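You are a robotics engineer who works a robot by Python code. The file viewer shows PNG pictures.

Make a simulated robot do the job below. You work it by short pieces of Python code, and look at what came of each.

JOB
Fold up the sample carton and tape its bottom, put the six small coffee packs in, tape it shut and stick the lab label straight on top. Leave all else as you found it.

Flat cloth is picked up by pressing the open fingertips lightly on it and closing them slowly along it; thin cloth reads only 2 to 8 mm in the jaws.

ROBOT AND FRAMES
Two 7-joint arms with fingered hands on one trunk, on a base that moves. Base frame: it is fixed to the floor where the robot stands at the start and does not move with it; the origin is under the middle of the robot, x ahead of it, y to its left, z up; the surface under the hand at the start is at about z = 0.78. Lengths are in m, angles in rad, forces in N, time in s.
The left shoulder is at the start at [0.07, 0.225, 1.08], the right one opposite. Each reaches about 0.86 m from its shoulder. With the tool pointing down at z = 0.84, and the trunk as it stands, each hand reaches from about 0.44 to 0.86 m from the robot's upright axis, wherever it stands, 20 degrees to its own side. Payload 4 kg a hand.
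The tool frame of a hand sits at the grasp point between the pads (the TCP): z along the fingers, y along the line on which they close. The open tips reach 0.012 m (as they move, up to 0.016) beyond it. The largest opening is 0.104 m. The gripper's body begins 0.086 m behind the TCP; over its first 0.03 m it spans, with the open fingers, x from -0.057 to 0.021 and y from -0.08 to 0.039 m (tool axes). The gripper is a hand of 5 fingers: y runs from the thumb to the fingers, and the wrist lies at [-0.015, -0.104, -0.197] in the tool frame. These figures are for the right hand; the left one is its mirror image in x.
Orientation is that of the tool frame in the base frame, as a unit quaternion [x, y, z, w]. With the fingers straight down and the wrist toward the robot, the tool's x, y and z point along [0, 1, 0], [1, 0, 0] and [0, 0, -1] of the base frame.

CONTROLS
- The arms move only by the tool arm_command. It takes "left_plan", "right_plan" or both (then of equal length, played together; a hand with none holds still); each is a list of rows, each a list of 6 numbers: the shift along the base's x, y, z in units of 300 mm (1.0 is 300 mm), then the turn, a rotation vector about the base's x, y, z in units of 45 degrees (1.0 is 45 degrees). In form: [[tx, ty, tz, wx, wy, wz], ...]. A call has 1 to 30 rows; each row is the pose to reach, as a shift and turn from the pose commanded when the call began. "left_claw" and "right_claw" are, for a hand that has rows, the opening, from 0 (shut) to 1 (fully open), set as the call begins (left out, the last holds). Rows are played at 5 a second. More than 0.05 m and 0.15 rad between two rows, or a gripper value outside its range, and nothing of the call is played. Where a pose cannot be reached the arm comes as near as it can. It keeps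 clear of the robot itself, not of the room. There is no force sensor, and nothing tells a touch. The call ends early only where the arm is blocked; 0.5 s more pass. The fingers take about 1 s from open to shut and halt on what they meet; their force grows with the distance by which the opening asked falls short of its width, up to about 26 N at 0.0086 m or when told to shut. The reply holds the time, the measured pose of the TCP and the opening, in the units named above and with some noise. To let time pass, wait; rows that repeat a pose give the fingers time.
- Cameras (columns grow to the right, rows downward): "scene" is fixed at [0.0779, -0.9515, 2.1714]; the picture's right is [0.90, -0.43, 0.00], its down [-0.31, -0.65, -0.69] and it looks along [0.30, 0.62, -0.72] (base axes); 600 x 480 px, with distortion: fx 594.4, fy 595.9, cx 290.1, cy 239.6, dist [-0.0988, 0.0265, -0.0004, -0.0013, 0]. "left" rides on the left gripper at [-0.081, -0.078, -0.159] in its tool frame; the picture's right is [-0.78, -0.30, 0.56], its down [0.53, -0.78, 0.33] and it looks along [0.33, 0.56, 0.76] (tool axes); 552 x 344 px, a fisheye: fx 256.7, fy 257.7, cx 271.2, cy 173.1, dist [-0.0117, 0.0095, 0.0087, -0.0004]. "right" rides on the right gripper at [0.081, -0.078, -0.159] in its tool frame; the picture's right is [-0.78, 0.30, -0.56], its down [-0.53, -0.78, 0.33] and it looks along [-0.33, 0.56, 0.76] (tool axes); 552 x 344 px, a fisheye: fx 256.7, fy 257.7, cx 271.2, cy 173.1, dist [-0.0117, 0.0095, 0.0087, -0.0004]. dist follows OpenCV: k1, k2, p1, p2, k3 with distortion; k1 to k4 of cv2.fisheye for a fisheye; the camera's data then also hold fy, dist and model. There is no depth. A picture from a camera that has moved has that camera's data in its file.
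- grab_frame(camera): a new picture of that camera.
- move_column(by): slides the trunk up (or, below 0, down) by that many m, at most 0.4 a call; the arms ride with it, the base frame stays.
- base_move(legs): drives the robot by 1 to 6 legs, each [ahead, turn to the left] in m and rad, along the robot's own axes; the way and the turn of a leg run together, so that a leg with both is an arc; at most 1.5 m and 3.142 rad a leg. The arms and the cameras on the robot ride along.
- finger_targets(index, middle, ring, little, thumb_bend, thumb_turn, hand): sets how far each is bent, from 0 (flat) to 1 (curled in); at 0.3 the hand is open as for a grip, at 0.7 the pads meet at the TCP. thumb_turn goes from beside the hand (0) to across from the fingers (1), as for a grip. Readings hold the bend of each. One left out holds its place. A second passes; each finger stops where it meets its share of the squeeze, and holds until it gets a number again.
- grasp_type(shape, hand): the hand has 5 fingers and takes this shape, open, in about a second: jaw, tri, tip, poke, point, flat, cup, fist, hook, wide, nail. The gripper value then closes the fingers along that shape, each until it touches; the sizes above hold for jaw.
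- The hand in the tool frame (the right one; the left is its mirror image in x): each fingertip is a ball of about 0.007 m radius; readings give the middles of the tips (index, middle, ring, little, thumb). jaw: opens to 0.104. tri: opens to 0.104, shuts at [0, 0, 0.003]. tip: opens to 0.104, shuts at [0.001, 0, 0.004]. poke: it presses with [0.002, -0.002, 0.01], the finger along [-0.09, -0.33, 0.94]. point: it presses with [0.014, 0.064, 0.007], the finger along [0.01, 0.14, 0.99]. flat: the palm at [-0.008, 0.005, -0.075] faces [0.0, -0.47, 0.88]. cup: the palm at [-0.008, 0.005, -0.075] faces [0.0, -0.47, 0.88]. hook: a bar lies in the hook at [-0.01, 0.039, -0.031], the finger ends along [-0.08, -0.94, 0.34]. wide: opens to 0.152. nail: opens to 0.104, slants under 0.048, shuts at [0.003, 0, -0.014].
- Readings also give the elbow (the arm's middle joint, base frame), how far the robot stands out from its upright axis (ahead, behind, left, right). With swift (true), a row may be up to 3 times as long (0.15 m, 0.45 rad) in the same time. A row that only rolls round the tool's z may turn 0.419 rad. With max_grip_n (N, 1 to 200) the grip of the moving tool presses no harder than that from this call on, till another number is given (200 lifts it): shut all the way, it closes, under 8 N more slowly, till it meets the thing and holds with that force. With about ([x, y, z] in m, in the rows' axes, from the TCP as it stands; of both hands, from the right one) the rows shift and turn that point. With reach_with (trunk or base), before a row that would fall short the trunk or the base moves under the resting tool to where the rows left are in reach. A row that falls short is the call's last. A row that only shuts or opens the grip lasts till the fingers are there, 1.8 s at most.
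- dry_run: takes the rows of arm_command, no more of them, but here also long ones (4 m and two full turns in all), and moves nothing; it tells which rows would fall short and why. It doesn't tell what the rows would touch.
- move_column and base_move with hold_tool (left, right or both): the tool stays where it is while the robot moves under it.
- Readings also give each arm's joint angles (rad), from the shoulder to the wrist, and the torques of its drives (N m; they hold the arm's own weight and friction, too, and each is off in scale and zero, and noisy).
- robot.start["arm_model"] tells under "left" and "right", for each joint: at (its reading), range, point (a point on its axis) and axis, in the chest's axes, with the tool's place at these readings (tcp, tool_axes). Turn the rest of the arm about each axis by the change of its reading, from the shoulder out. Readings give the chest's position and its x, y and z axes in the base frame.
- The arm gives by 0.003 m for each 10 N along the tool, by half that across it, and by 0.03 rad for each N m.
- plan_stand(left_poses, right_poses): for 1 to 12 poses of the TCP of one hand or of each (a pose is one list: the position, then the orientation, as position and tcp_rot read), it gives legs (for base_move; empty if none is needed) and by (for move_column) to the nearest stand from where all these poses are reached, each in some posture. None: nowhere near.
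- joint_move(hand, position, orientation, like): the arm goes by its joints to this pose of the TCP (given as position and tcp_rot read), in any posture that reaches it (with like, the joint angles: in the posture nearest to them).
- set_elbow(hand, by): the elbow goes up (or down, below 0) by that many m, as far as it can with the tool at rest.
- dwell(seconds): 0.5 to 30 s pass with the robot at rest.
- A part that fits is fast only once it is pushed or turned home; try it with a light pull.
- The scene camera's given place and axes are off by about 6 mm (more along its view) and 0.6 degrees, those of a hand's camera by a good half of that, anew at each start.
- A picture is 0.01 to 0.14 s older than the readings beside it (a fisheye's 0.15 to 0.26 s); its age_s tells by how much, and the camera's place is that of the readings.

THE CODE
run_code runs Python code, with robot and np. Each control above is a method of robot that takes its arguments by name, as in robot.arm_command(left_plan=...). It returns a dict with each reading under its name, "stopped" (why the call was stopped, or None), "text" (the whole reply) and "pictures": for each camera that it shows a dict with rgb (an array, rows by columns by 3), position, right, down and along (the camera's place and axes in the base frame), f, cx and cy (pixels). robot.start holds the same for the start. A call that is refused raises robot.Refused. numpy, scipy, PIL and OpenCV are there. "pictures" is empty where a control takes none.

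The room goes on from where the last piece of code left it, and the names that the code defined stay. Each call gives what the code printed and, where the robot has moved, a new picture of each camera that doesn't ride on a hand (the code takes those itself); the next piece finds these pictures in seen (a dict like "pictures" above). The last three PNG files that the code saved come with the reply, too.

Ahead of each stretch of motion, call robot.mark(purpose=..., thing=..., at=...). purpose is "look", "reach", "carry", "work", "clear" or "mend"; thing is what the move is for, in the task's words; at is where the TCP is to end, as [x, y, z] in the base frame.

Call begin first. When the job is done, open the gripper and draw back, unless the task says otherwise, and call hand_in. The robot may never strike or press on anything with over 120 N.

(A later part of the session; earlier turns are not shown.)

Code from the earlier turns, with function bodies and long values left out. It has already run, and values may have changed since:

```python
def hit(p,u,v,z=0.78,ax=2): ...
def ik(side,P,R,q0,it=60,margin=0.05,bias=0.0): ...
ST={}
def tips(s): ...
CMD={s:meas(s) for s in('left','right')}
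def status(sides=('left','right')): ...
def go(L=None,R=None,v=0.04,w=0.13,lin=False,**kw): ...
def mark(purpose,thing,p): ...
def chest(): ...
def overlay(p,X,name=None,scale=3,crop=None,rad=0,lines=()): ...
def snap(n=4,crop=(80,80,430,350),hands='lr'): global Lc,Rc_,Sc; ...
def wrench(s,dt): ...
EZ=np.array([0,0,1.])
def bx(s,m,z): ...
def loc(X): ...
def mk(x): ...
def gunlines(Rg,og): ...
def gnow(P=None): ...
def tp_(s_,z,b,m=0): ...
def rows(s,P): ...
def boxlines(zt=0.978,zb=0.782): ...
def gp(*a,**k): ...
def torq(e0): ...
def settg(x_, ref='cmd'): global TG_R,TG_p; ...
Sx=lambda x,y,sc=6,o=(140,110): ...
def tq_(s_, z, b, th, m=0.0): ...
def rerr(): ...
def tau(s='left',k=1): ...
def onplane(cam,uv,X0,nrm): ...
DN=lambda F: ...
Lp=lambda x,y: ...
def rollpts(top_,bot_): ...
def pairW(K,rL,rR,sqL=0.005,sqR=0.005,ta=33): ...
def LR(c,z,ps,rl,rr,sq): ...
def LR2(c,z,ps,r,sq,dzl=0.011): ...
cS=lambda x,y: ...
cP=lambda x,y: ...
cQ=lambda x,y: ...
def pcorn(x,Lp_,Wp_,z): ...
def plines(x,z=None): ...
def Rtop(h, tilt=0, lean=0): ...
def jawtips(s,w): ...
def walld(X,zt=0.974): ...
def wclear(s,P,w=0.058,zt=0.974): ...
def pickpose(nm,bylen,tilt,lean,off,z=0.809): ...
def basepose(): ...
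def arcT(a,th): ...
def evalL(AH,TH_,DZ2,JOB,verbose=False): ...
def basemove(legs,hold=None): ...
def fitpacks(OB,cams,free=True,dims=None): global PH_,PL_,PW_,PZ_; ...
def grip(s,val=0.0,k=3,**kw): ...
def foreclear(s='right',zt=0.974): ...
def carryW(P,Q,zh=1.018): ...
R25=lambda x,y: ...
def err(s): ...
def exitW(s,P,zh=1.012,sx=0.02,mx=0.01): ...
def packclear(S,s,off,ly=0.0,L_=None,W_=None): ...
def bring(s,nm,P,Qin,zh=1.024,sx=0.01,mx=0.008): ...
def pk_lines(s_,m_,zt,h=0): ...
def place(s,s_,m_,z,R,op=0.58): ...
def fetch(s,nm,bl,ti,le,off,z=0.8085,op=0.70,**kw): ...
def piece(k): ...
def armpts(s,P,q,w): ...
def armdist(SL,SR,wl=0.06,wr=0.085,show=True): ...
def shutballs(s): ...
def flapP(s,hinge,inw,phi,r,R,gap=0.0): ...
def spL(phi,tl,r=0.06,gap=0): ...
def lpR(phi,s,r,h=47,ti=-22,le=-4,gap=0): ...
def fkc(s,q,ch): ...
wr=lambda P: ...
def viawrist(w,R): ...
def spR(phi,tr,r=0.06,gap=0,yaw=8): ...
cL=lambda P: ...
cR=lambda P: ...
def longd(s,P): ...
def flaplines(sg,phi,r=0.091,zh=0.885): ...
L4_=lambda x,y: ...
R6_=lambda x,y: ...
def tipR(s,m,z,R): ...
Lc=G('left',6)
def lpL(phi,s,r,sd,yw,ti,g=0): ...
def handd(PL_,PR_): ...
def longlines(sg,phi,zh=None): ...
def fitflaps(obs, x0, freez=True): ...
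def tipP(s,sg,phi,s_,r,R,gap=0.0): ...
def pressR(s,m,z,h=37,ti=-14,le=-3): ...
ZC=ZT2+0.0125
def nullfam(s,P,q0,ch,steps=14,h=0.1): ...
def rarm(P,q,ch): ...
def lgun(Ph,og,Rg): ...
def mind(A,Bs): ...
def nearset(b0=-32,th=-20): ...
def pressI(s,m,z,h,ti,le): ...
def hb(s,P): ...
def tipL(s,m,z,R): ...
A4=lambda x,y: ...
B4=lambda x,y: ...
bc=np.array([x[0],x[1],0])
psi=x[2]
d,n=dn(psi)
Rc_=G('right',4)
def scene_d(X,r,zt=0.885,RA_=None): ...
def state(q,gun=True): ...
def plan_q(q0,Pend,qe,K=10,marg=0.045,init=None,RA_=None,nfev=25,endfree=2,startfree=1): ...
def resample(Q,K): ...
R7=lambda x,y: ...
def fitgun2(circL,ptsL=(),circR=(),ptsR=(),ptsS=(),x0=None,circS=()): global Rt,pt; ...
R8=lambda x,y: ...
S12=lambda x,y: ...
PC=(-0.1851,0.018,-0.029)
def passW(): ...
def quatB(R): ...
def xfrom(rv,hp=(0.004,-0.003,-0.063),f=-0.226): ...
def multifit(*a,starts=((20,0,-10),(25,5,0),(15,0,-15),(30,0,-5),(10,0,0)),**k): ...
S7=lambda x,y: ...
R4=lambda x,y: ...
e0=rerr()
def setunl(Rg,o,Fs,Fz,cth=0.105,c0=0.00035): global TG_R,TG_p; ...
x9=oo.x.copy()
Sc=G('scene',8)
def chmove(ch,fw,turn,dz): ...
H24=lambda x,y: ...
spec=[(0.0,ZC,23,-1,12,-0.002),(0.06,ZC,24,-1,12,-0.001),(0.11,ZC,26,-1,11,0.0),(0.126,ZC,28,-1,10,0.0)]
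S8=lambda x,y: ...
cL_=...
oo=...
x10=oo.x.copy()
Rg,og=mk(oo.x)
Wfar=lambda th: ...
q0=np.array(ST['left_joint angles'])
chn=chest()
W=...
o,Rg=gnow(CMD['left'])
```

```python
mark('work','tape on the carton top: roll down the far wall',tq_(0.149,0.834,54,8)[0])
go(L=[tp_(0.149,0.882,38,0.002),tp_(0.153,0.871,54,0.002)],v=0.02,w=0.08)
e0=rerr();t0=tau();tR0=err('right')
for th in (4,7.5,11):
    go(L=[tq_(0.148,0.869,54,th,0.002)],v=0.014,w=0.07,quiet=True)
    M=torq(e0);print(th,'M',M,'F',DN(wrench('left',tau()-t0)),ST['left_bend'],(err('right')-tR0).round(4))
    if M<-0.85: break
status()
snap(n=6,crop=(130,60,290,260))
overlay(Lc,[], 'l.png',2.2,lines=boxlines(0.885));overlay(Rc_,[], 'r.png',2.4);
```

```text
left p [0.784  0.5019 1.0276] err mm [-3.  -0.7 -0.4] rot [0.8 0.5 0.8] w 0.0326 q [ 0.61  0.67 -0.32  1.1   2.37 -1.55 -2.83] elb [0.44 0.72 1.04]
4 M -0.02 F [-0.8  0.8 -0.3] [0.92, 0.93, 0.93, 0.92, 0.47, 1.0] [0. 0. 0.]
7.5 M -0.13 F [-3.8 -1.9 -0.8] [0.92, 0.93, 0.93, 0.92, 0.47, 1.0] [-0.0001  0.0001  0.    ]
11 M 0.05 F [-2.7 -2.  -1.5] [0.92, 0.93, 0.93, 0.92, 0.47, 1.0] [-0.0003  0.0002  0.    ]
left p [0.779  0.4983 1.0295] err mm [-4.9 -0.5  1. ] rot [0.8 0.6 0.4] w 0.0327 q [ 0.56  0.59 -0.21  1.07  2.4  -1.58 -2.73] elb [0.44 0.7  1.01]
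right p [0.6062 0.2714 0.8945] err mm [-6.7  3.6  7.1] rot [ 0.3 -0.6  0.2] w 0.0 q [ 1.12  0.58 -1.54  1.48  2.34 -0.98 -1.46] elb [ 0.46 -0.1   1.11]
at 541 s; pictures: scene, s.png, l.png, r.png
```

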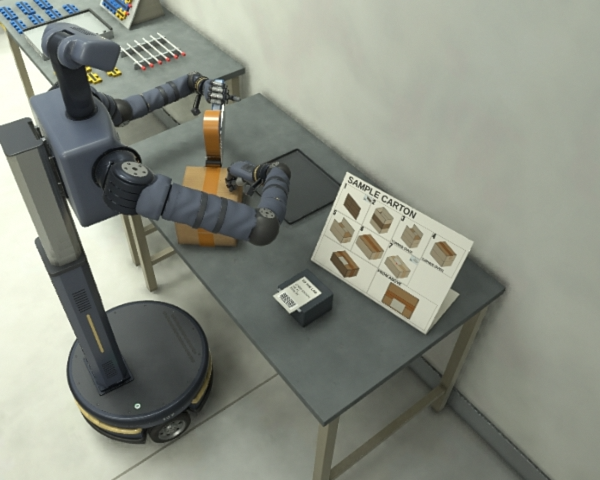

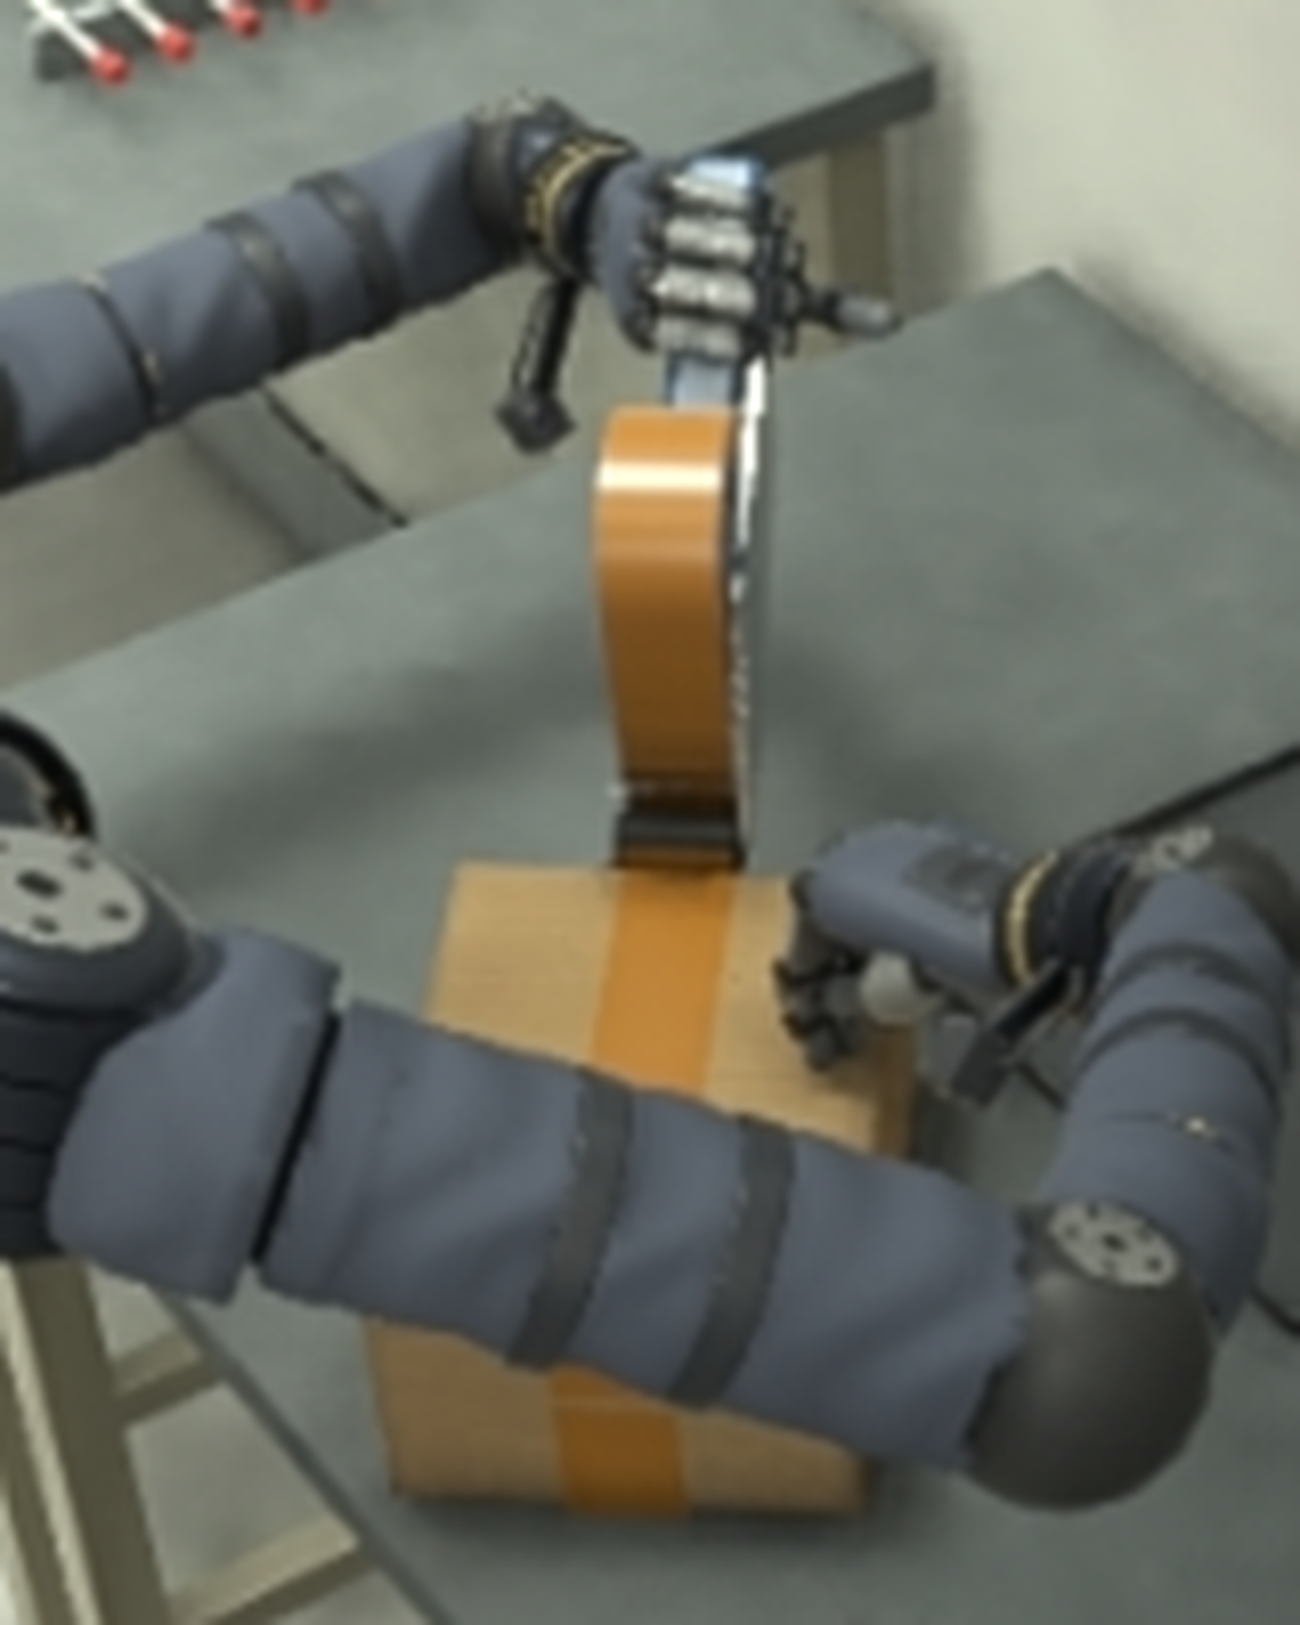

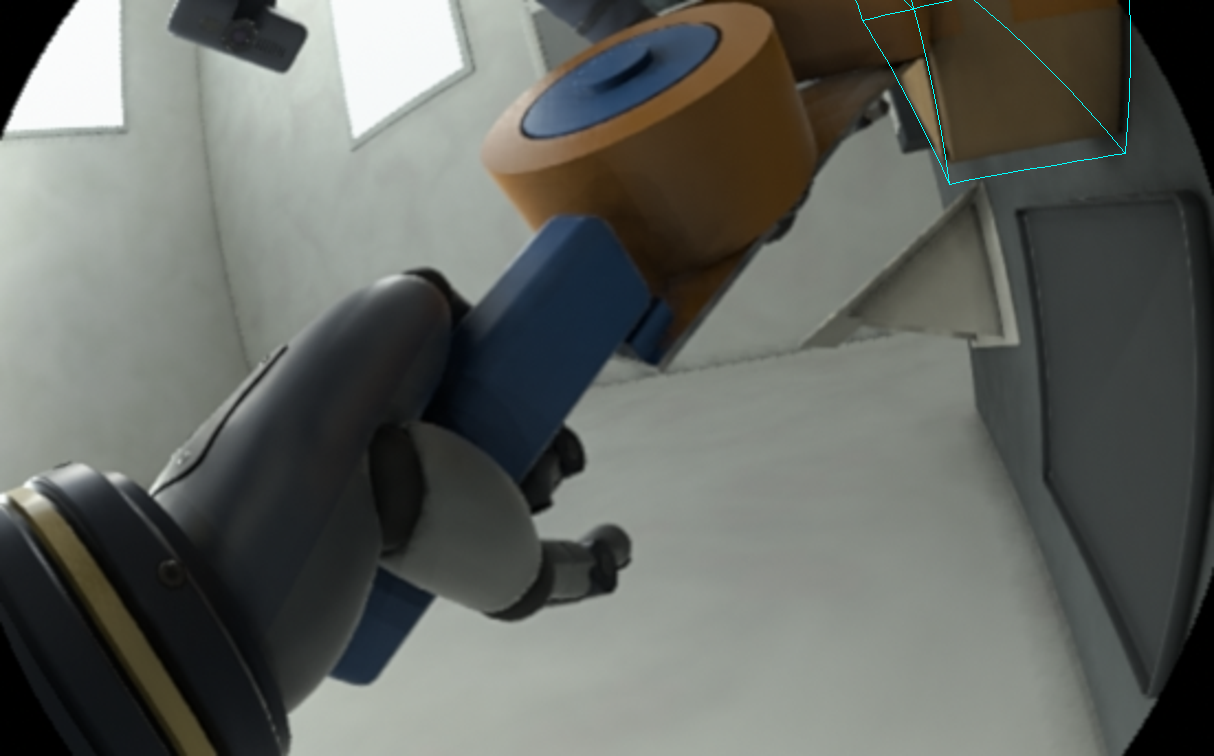

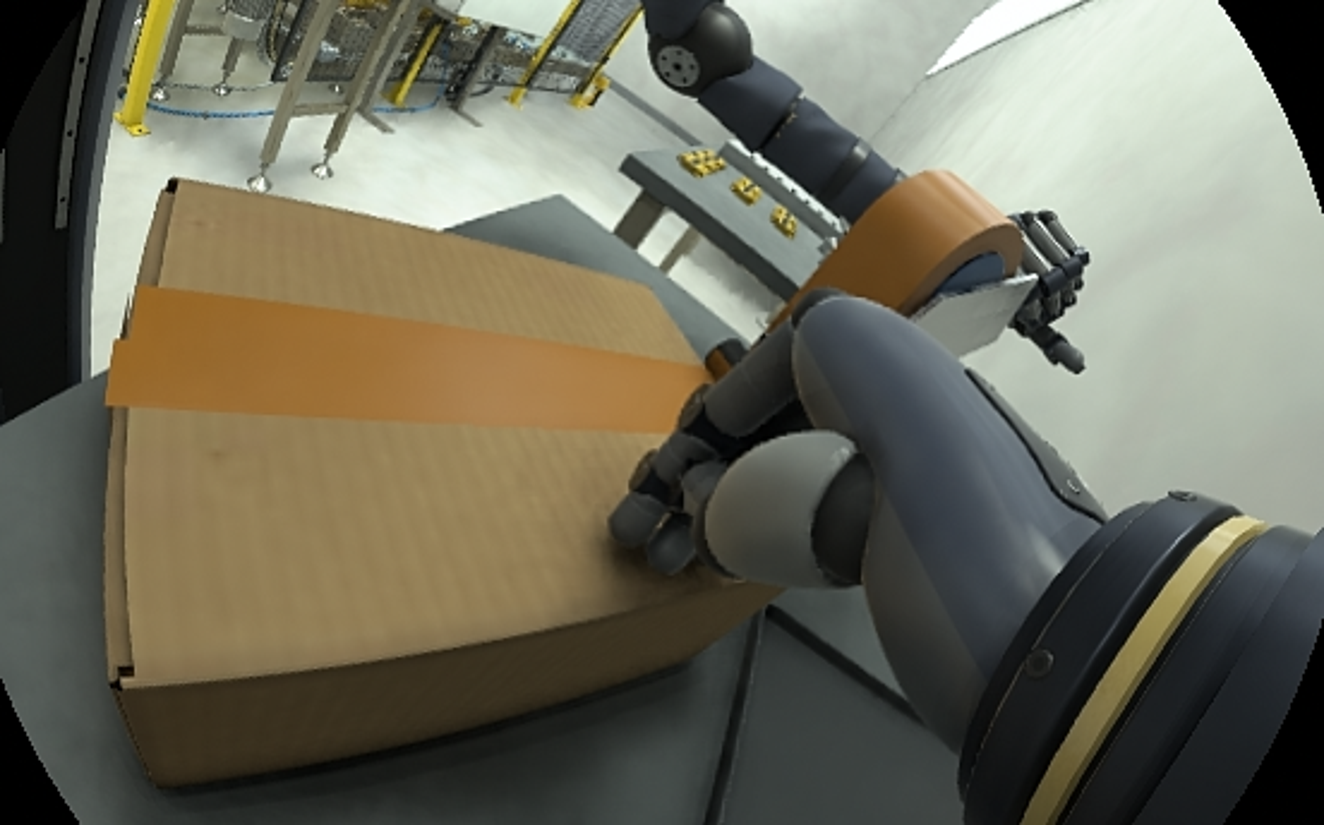

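```python
cL_=rollpts([(482,156),(500,172),(578,157),(660,119),(735,68),(774,22),(745,2),(680,12),(608,42),(524,98)],[(680,272),(738,248),(788,206),(816,163)])
oo=fitgun2(cL_,[(PC,Lp(662,370),1)],ptsS=[((0,0,0.026),S8(616,845),0.5),((0,0,-0.026),S8(743,850),0.5)],x0=x10);x11=oo.x.copy();Rg,og=mk(oo.x)
print('model',loc(gnow(CMD['left'])[0]))
print('far wall corners by left cam',loc(hit(Lc,*Lp(1120,137),0.782)),loc(onplane(Lc,Lp(952,162),bx(0,-0.09,0),n)),'old tail',loc(onplane(Lc,Lp(1015,22),bx(0.134,0,0),d)))
print('right cam',[loc(hit(Rc_,*H24(*p),0.885)).tolist() for p in [(176,179),(645,285),(128,685),(140,287),(127,407),(700,364),(660,432)]])
overlay(Lc,[og+Rg@PC], 'l.png',6,(340,0,540,100),lines=gunlines(Rg,og));overlay(Rc_,[], 'r.png',8,(250,90,400,200),lines=gunlines(Rg,og));
```

```text
[-0.1992  0.1044 -0.0117] [  9.9  13.5 -37.7] rms mm 0.51 roller [0.1278 0.0053 0.8941] lean 62.9 axis [-0.004  1.    -0.011]
model [0.121  0.002  0.9031]
far wall corners by left cam [ 0.1264 -0.0869  0.782 ] [ 0.1182 -0.09    0.8789] old tail [ 0.134  -0.0136  0.8407]
right cam [[-0.1372, 0.0884, 0.885], [0.1236, 0.0956, 0.885], [-0.1391, -0.0996, 0.885], [-0.1408, 0.0194, 0.885], [-0.1391, -0.0288, 0.885], [0.1243, 0.0284, 0.885], [0.0582, -0.0237, 0.885]]
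at 541 s; pictures: l.png, r.png
```

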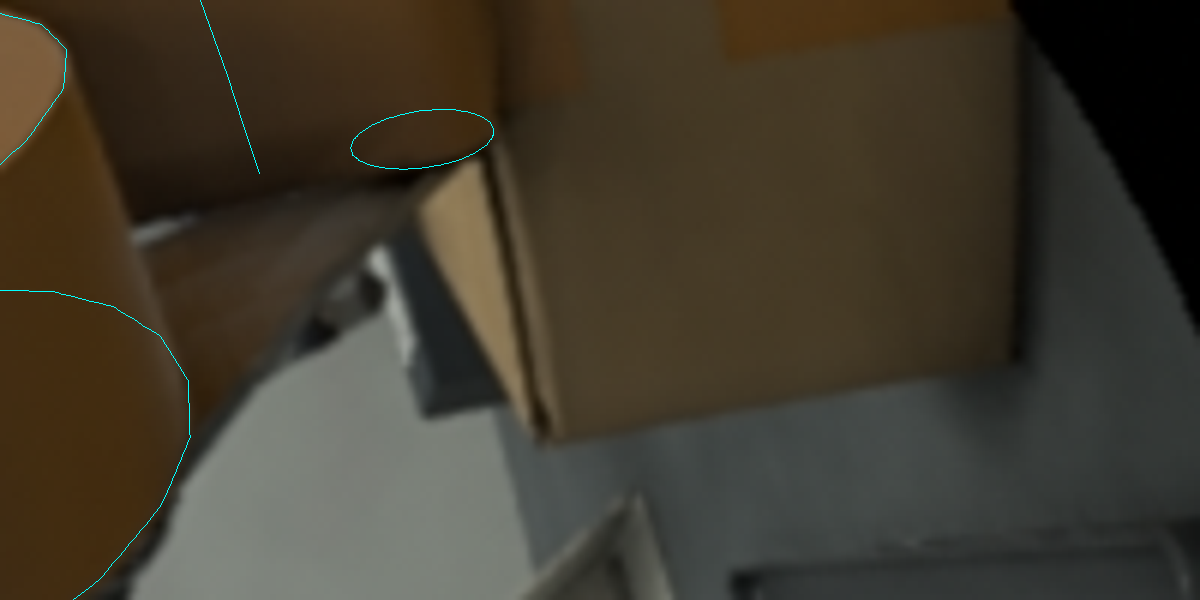

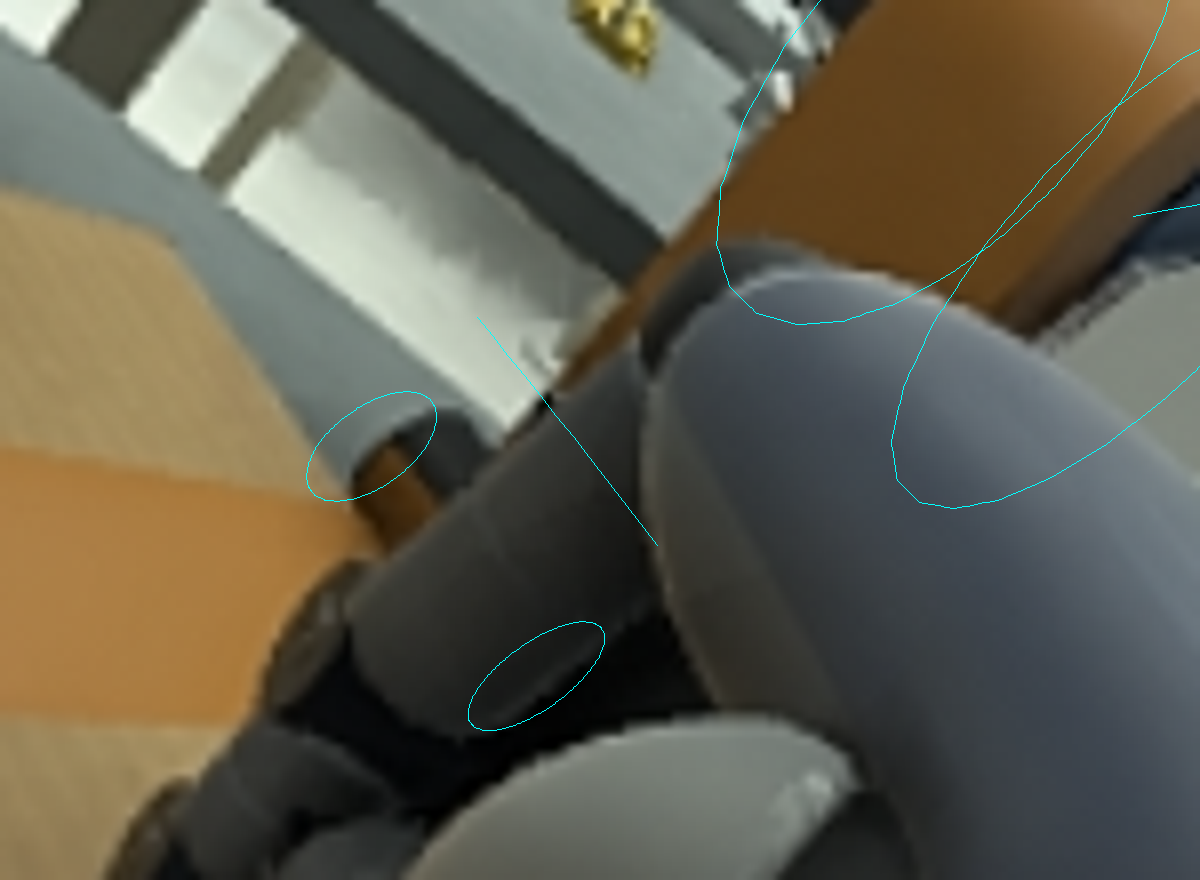

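```python
psi0=psi;bc0=bc.copy();o_fit=og.copy();Rg_fit=Rg.copy()
setunl(Rg,og,3.0,2.5,cth=0.075)
k=dict(cth=0.075)
W=[gp(0.1335,0.886,59,5,1.5,0.004,**k),gp(0.135,0.874,57,6.3,0,0.004,**k),gp(0.135,0.862,56,6.5,0,0.004,**k)]
pR,RR=CMD['right']
go(L=W,R=[(pR-0.003*EZ,RR)]*3,v=0.008,w=0.04)
print('M',torq(e0),'F',DN(wrench('left',tau()-t0)),ST['left_bend'],(err('right')-tR0).round(4))
snap(n=6,crop=(130,60,290,260))
overlay(Lc,[], 'l.png',6,(340,0,540,100));overlay(Rc_,[], 'r.png',2.4);
```

```text
th -0.3 unloaded [0.1275 0.0053 0.8922]
left p [0.7739 0.4855 1.0217] err mm [-5.3 -1.9  5.1] rot [-0.5  2.2  0.5] w 0.0324 q [ 0.54  0.58 -0.21  1.09  2.38 -1.56 -2.72] elb [0.44 0.69 1.  ]
right p [0.606  0.2717 0.894 ] err mm [-6.8  4.   9.6] rot [ 0.3 -0.9  0.1] w 0.0 q [ 1.12  0.58 -1.54  1.48  2.34 -0.98 -1.46] elb [ 0.46 -0.1   1.11]
M 1.21 F [-2.3  0.9 -5.7] [0.92, 0.93, 0.93, 0.92, 0.47, 1.0] [-0.0004  0.0005  0.0025]
at 542 s; pictures: scene, s.png, l.png, r.png
```

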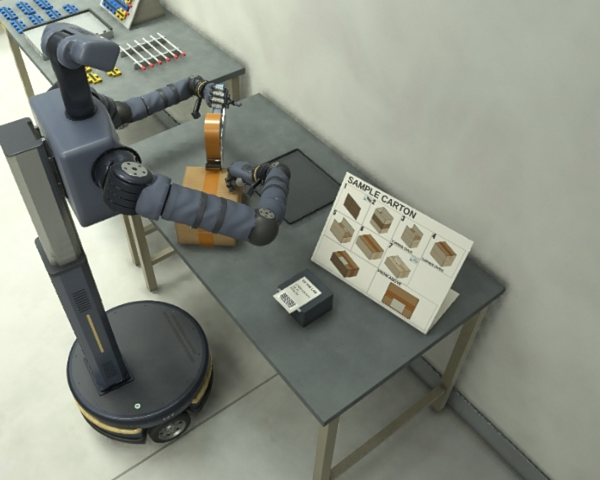

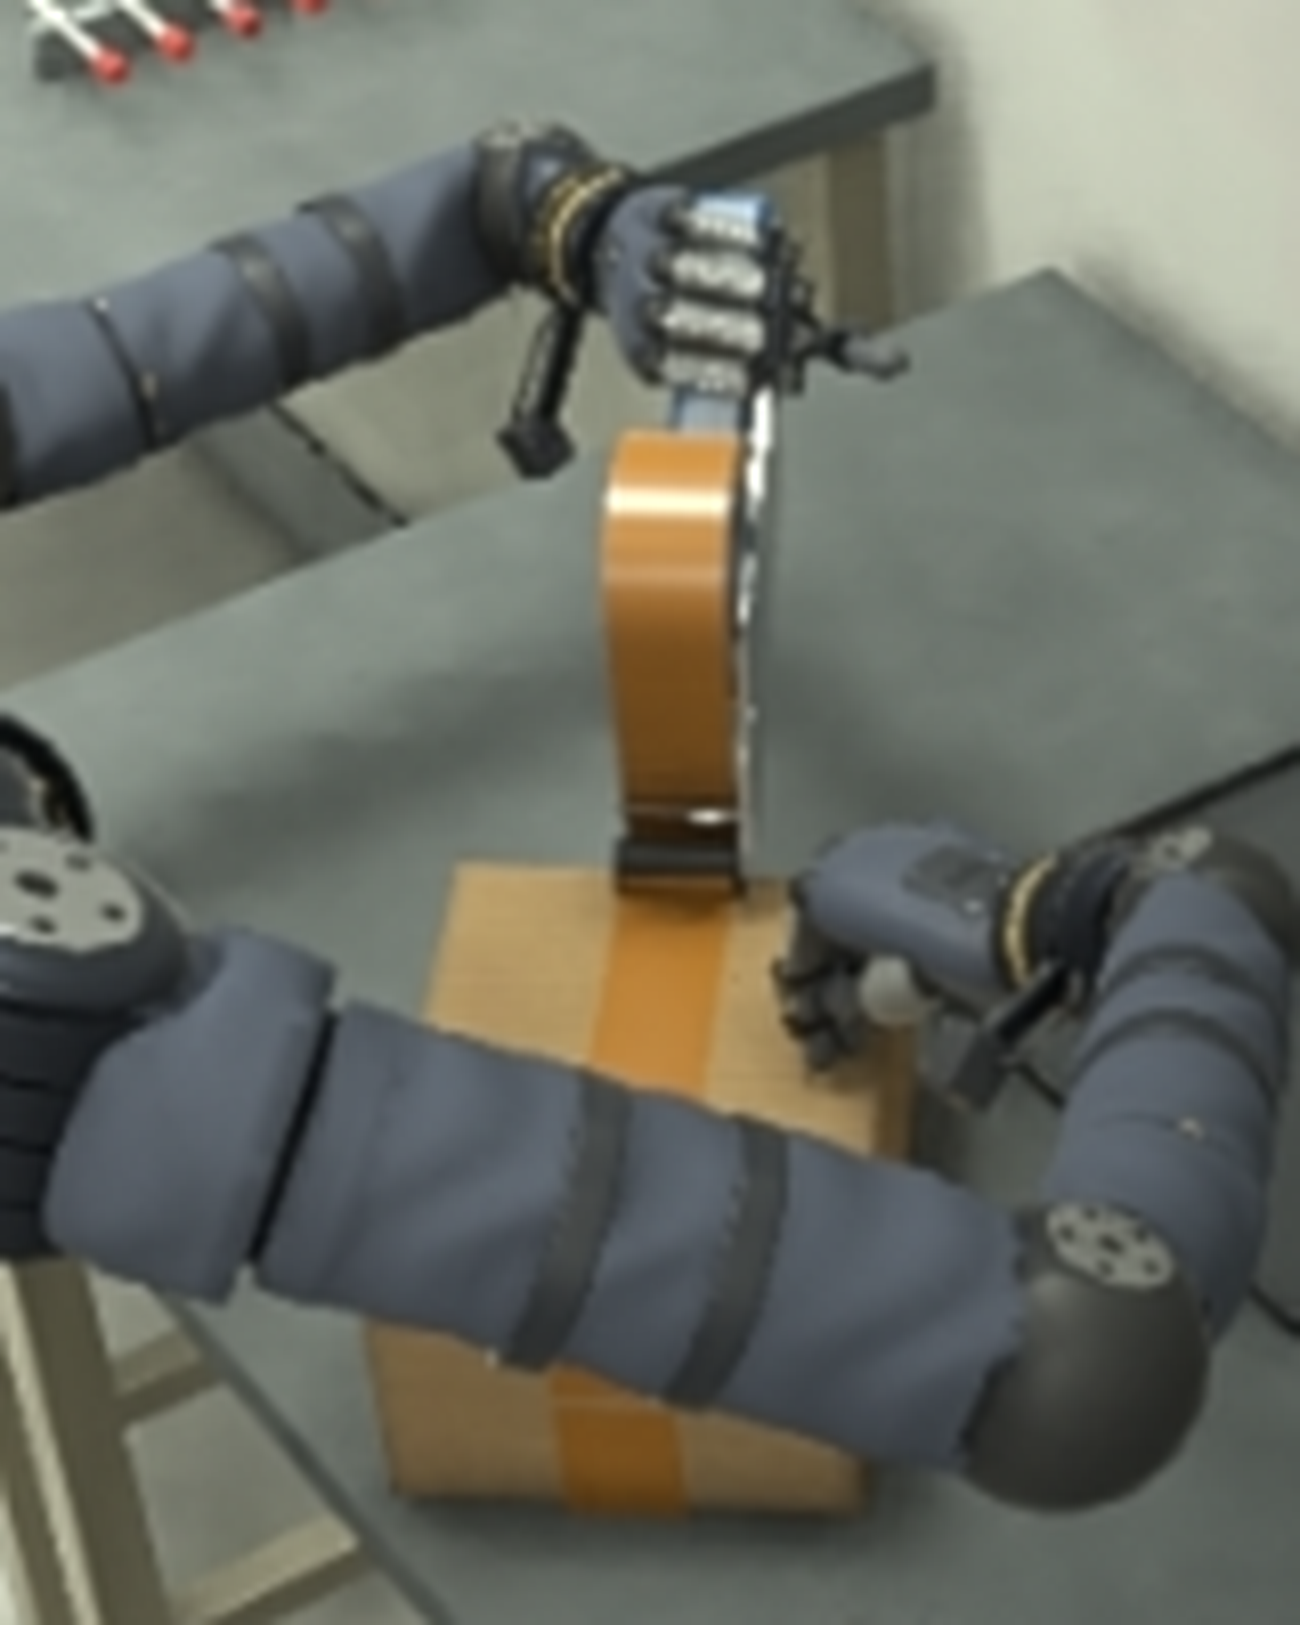

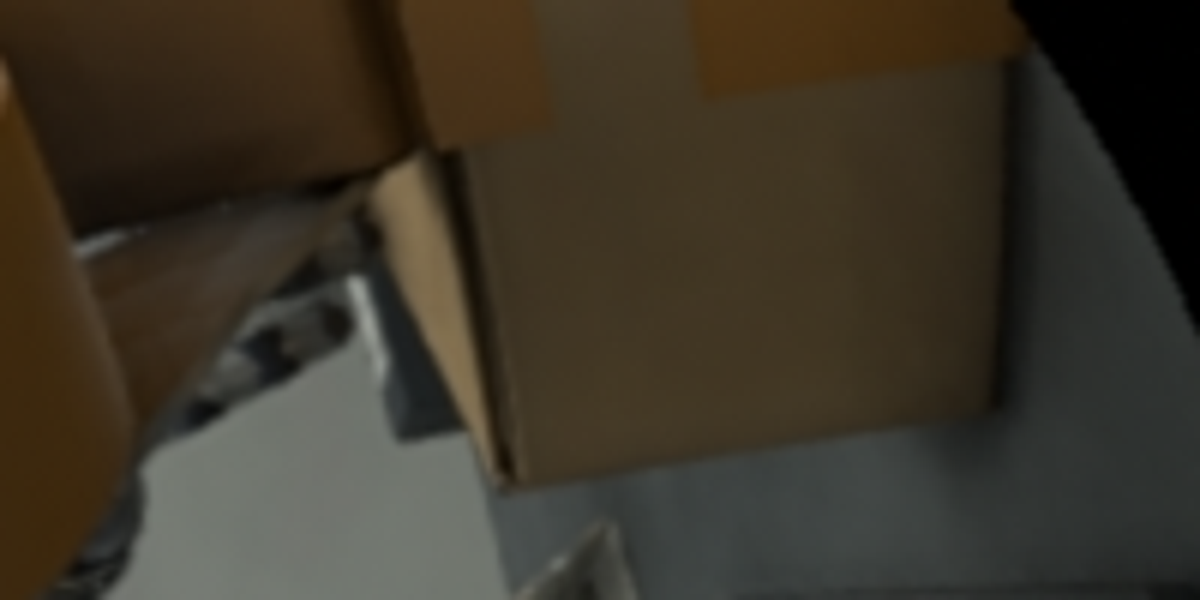

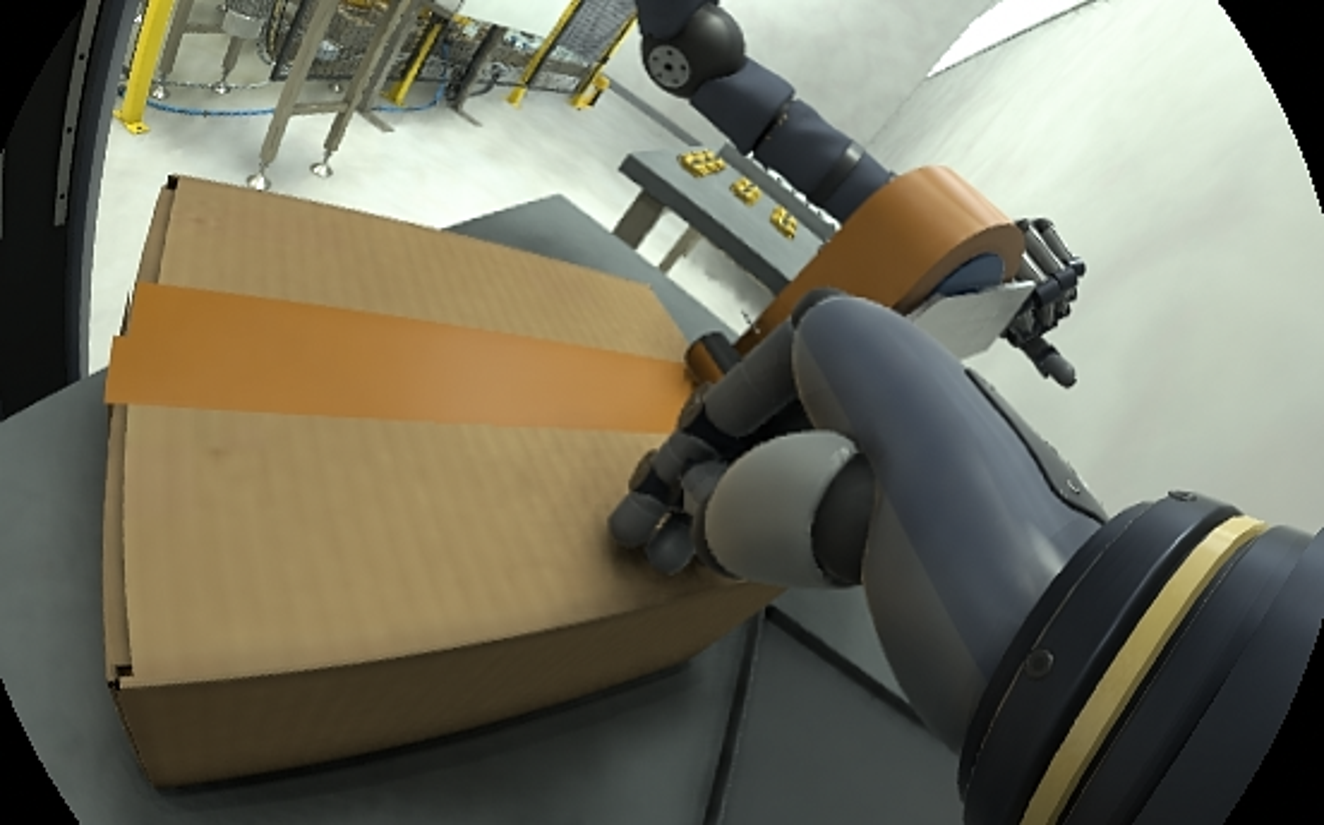

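```python
W=[tp_(0.134,0.891,60,0.004),tp_(0.146,0.882,57,0.004),tp_(0.143,0.867,55,0.004)]
go(L=W,v=0.014,w=0.05)
e0=rerr();t0=tau()
go(L=[gp(0.135,0.861,55,6.5,0,0.004,**k)],v=0.008,w=0.04)
print('M',torq(e0),'F',DN(wrench('left',tau()-t0)),ST['left_bend'],(err('right')-tR0).round(4))
snap(n=6,crop=(130,60,290,260))
overlay(Lc,[], 'l.png',6,(340,0,540,100));overlay(Rc_,[], 'r.png',2.4);
```

```text
left p [0.7798 0.4933 1.0253] err mm [-4.3  0.   1.4] rot [0.7 0.4 0.6] w 0.0324 q [ 0.57  0.6  -0.22  1.11  2.31 -1.57 -2.77] elb [0.44 0.7  1.02]
left p [0.7751 0.4848 1.0199] err mm [-2.4 -0.5  1.7] rot [ 1.4 -0.3  0.4] w 0.0332 q [ 0.54  0.58 -0.21  1.12  2.34 -1.56 -2.75] elb [0.44 0.7  1.01]
M -0.59 F [-5.3  0.6 -1.4] [0.92, 0.94, 0.93, 0.92, 0.47, 1.0] [-0.0011  0.0023  0.0031]
at 544 s; pictures: scene, s.png, l.png, r.png
```

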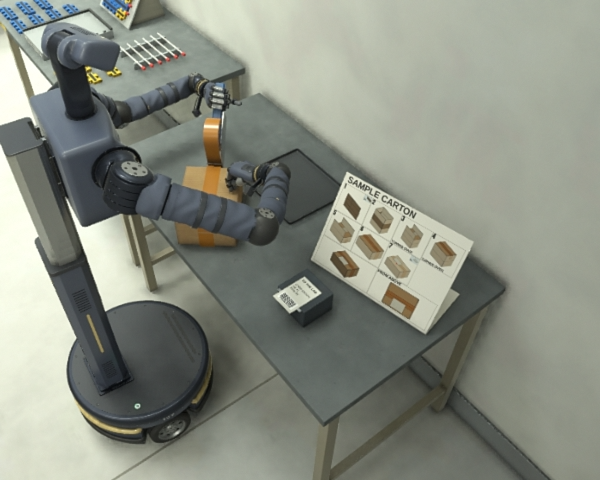

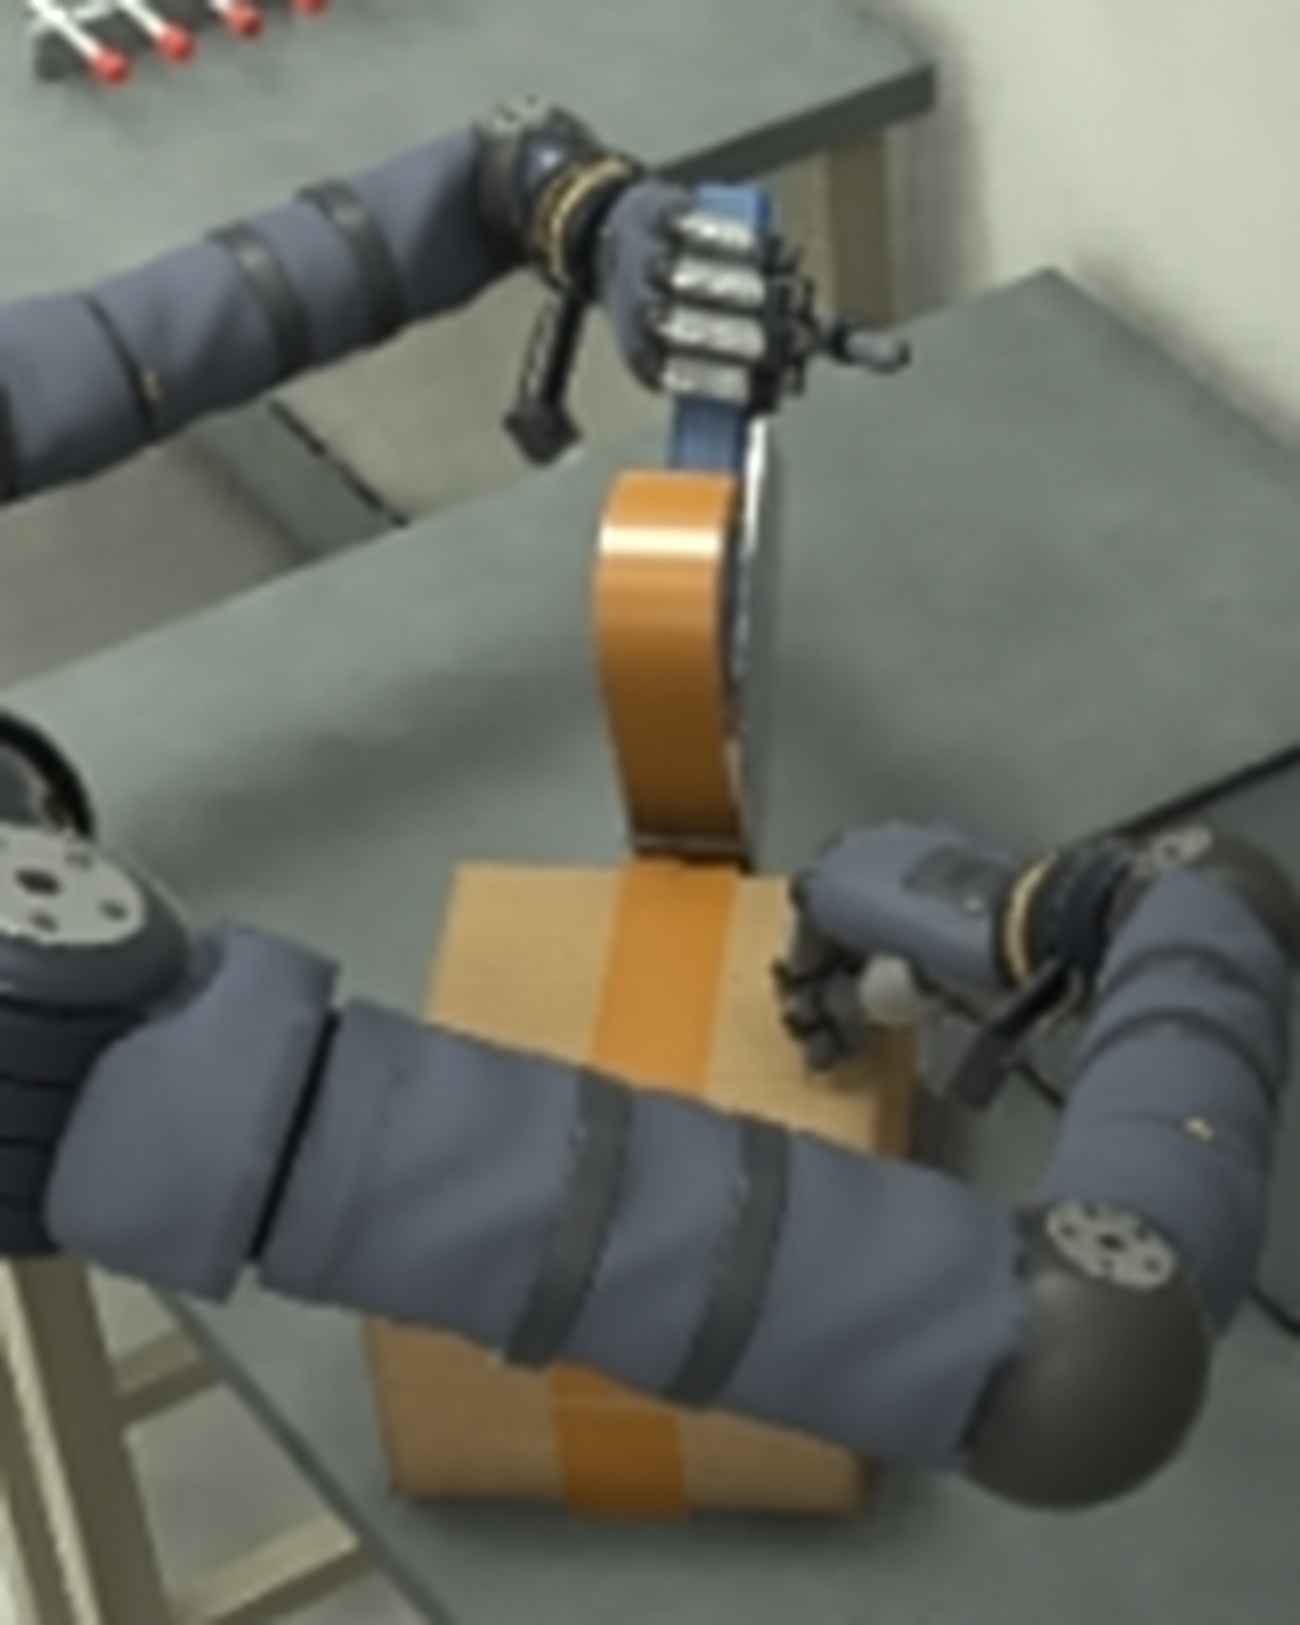

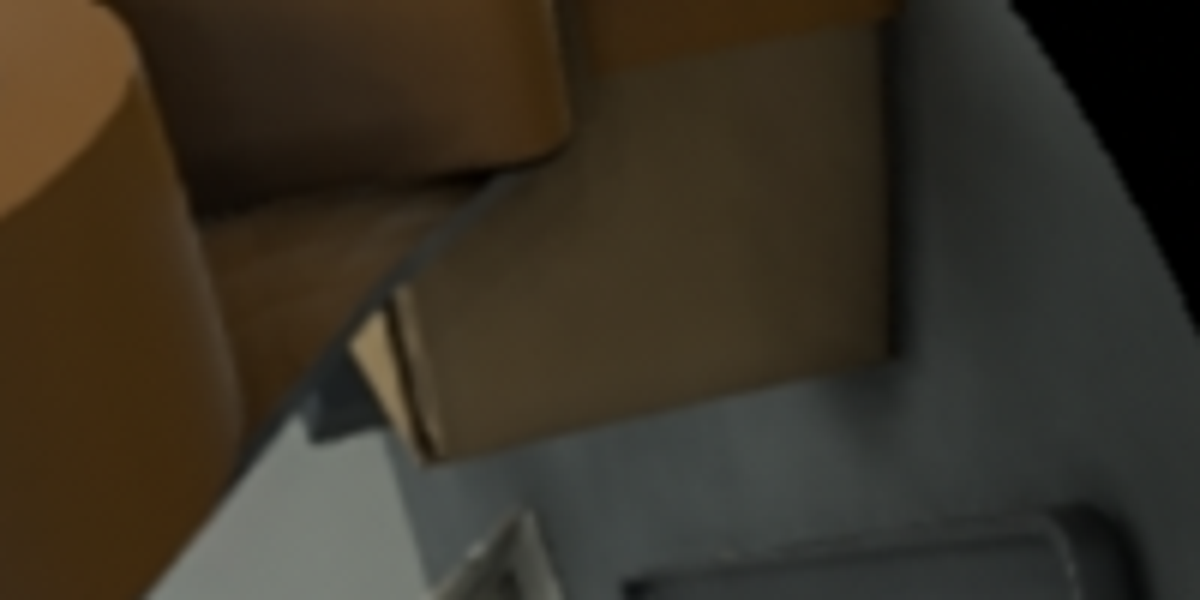

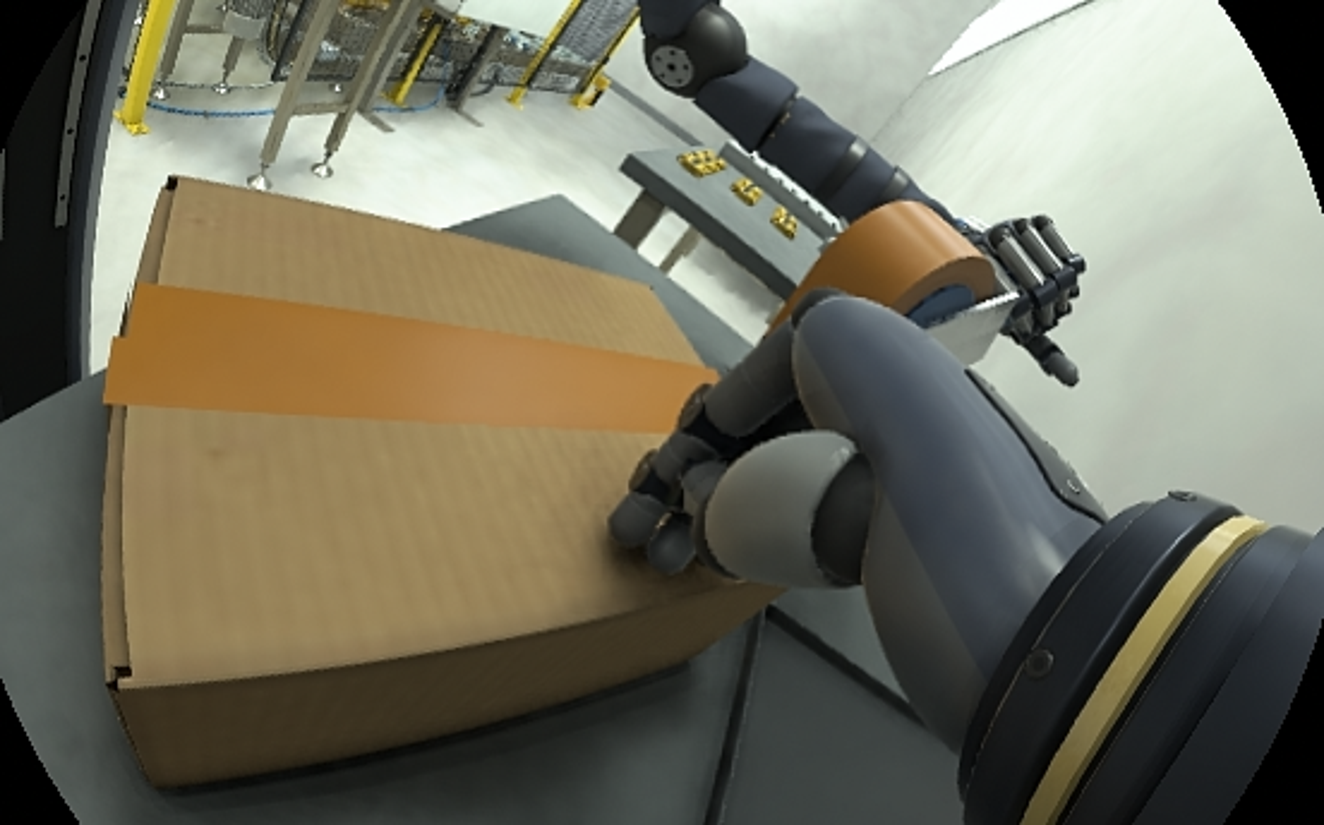

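```python
go(L=[gp(0.135,0.852,55,8,-0.5,0.005,**k),gp(0.135,0.828,55,8,-0.5,0.005,**k)],v=0.007,w=0.04)
print('M',torq(e0),'F',DN(wrench('left',tau()-t0)),ST['left_bend'],(err('right')-tR0).round(4))
snap(n=6,crop=(130,60,290,260))
overlay(Lc,[], 'l.png',2.2);overlay(Rc_,[], 'r.png',2.4);
```

```text
left p [0.7746 0.4863 0.9881] err mm [-1.7  0.9  2.7] rot [ 1.6 -0.4  0.4] w 0.0332 q [ 0.53  0.55 -0.21  1.02  2.32 -1.61 -2.82] elb [0.44 0.68 1.  ]
M -0.67 F [-6.5 -0.3 -1.9] [0.93, 0.94, 0.93, 0.92, 0.48, 1.0] [-0.0011  0.0023  0.0031]
at 546 s; pictures: scene, s.png, l.png, r.png
```

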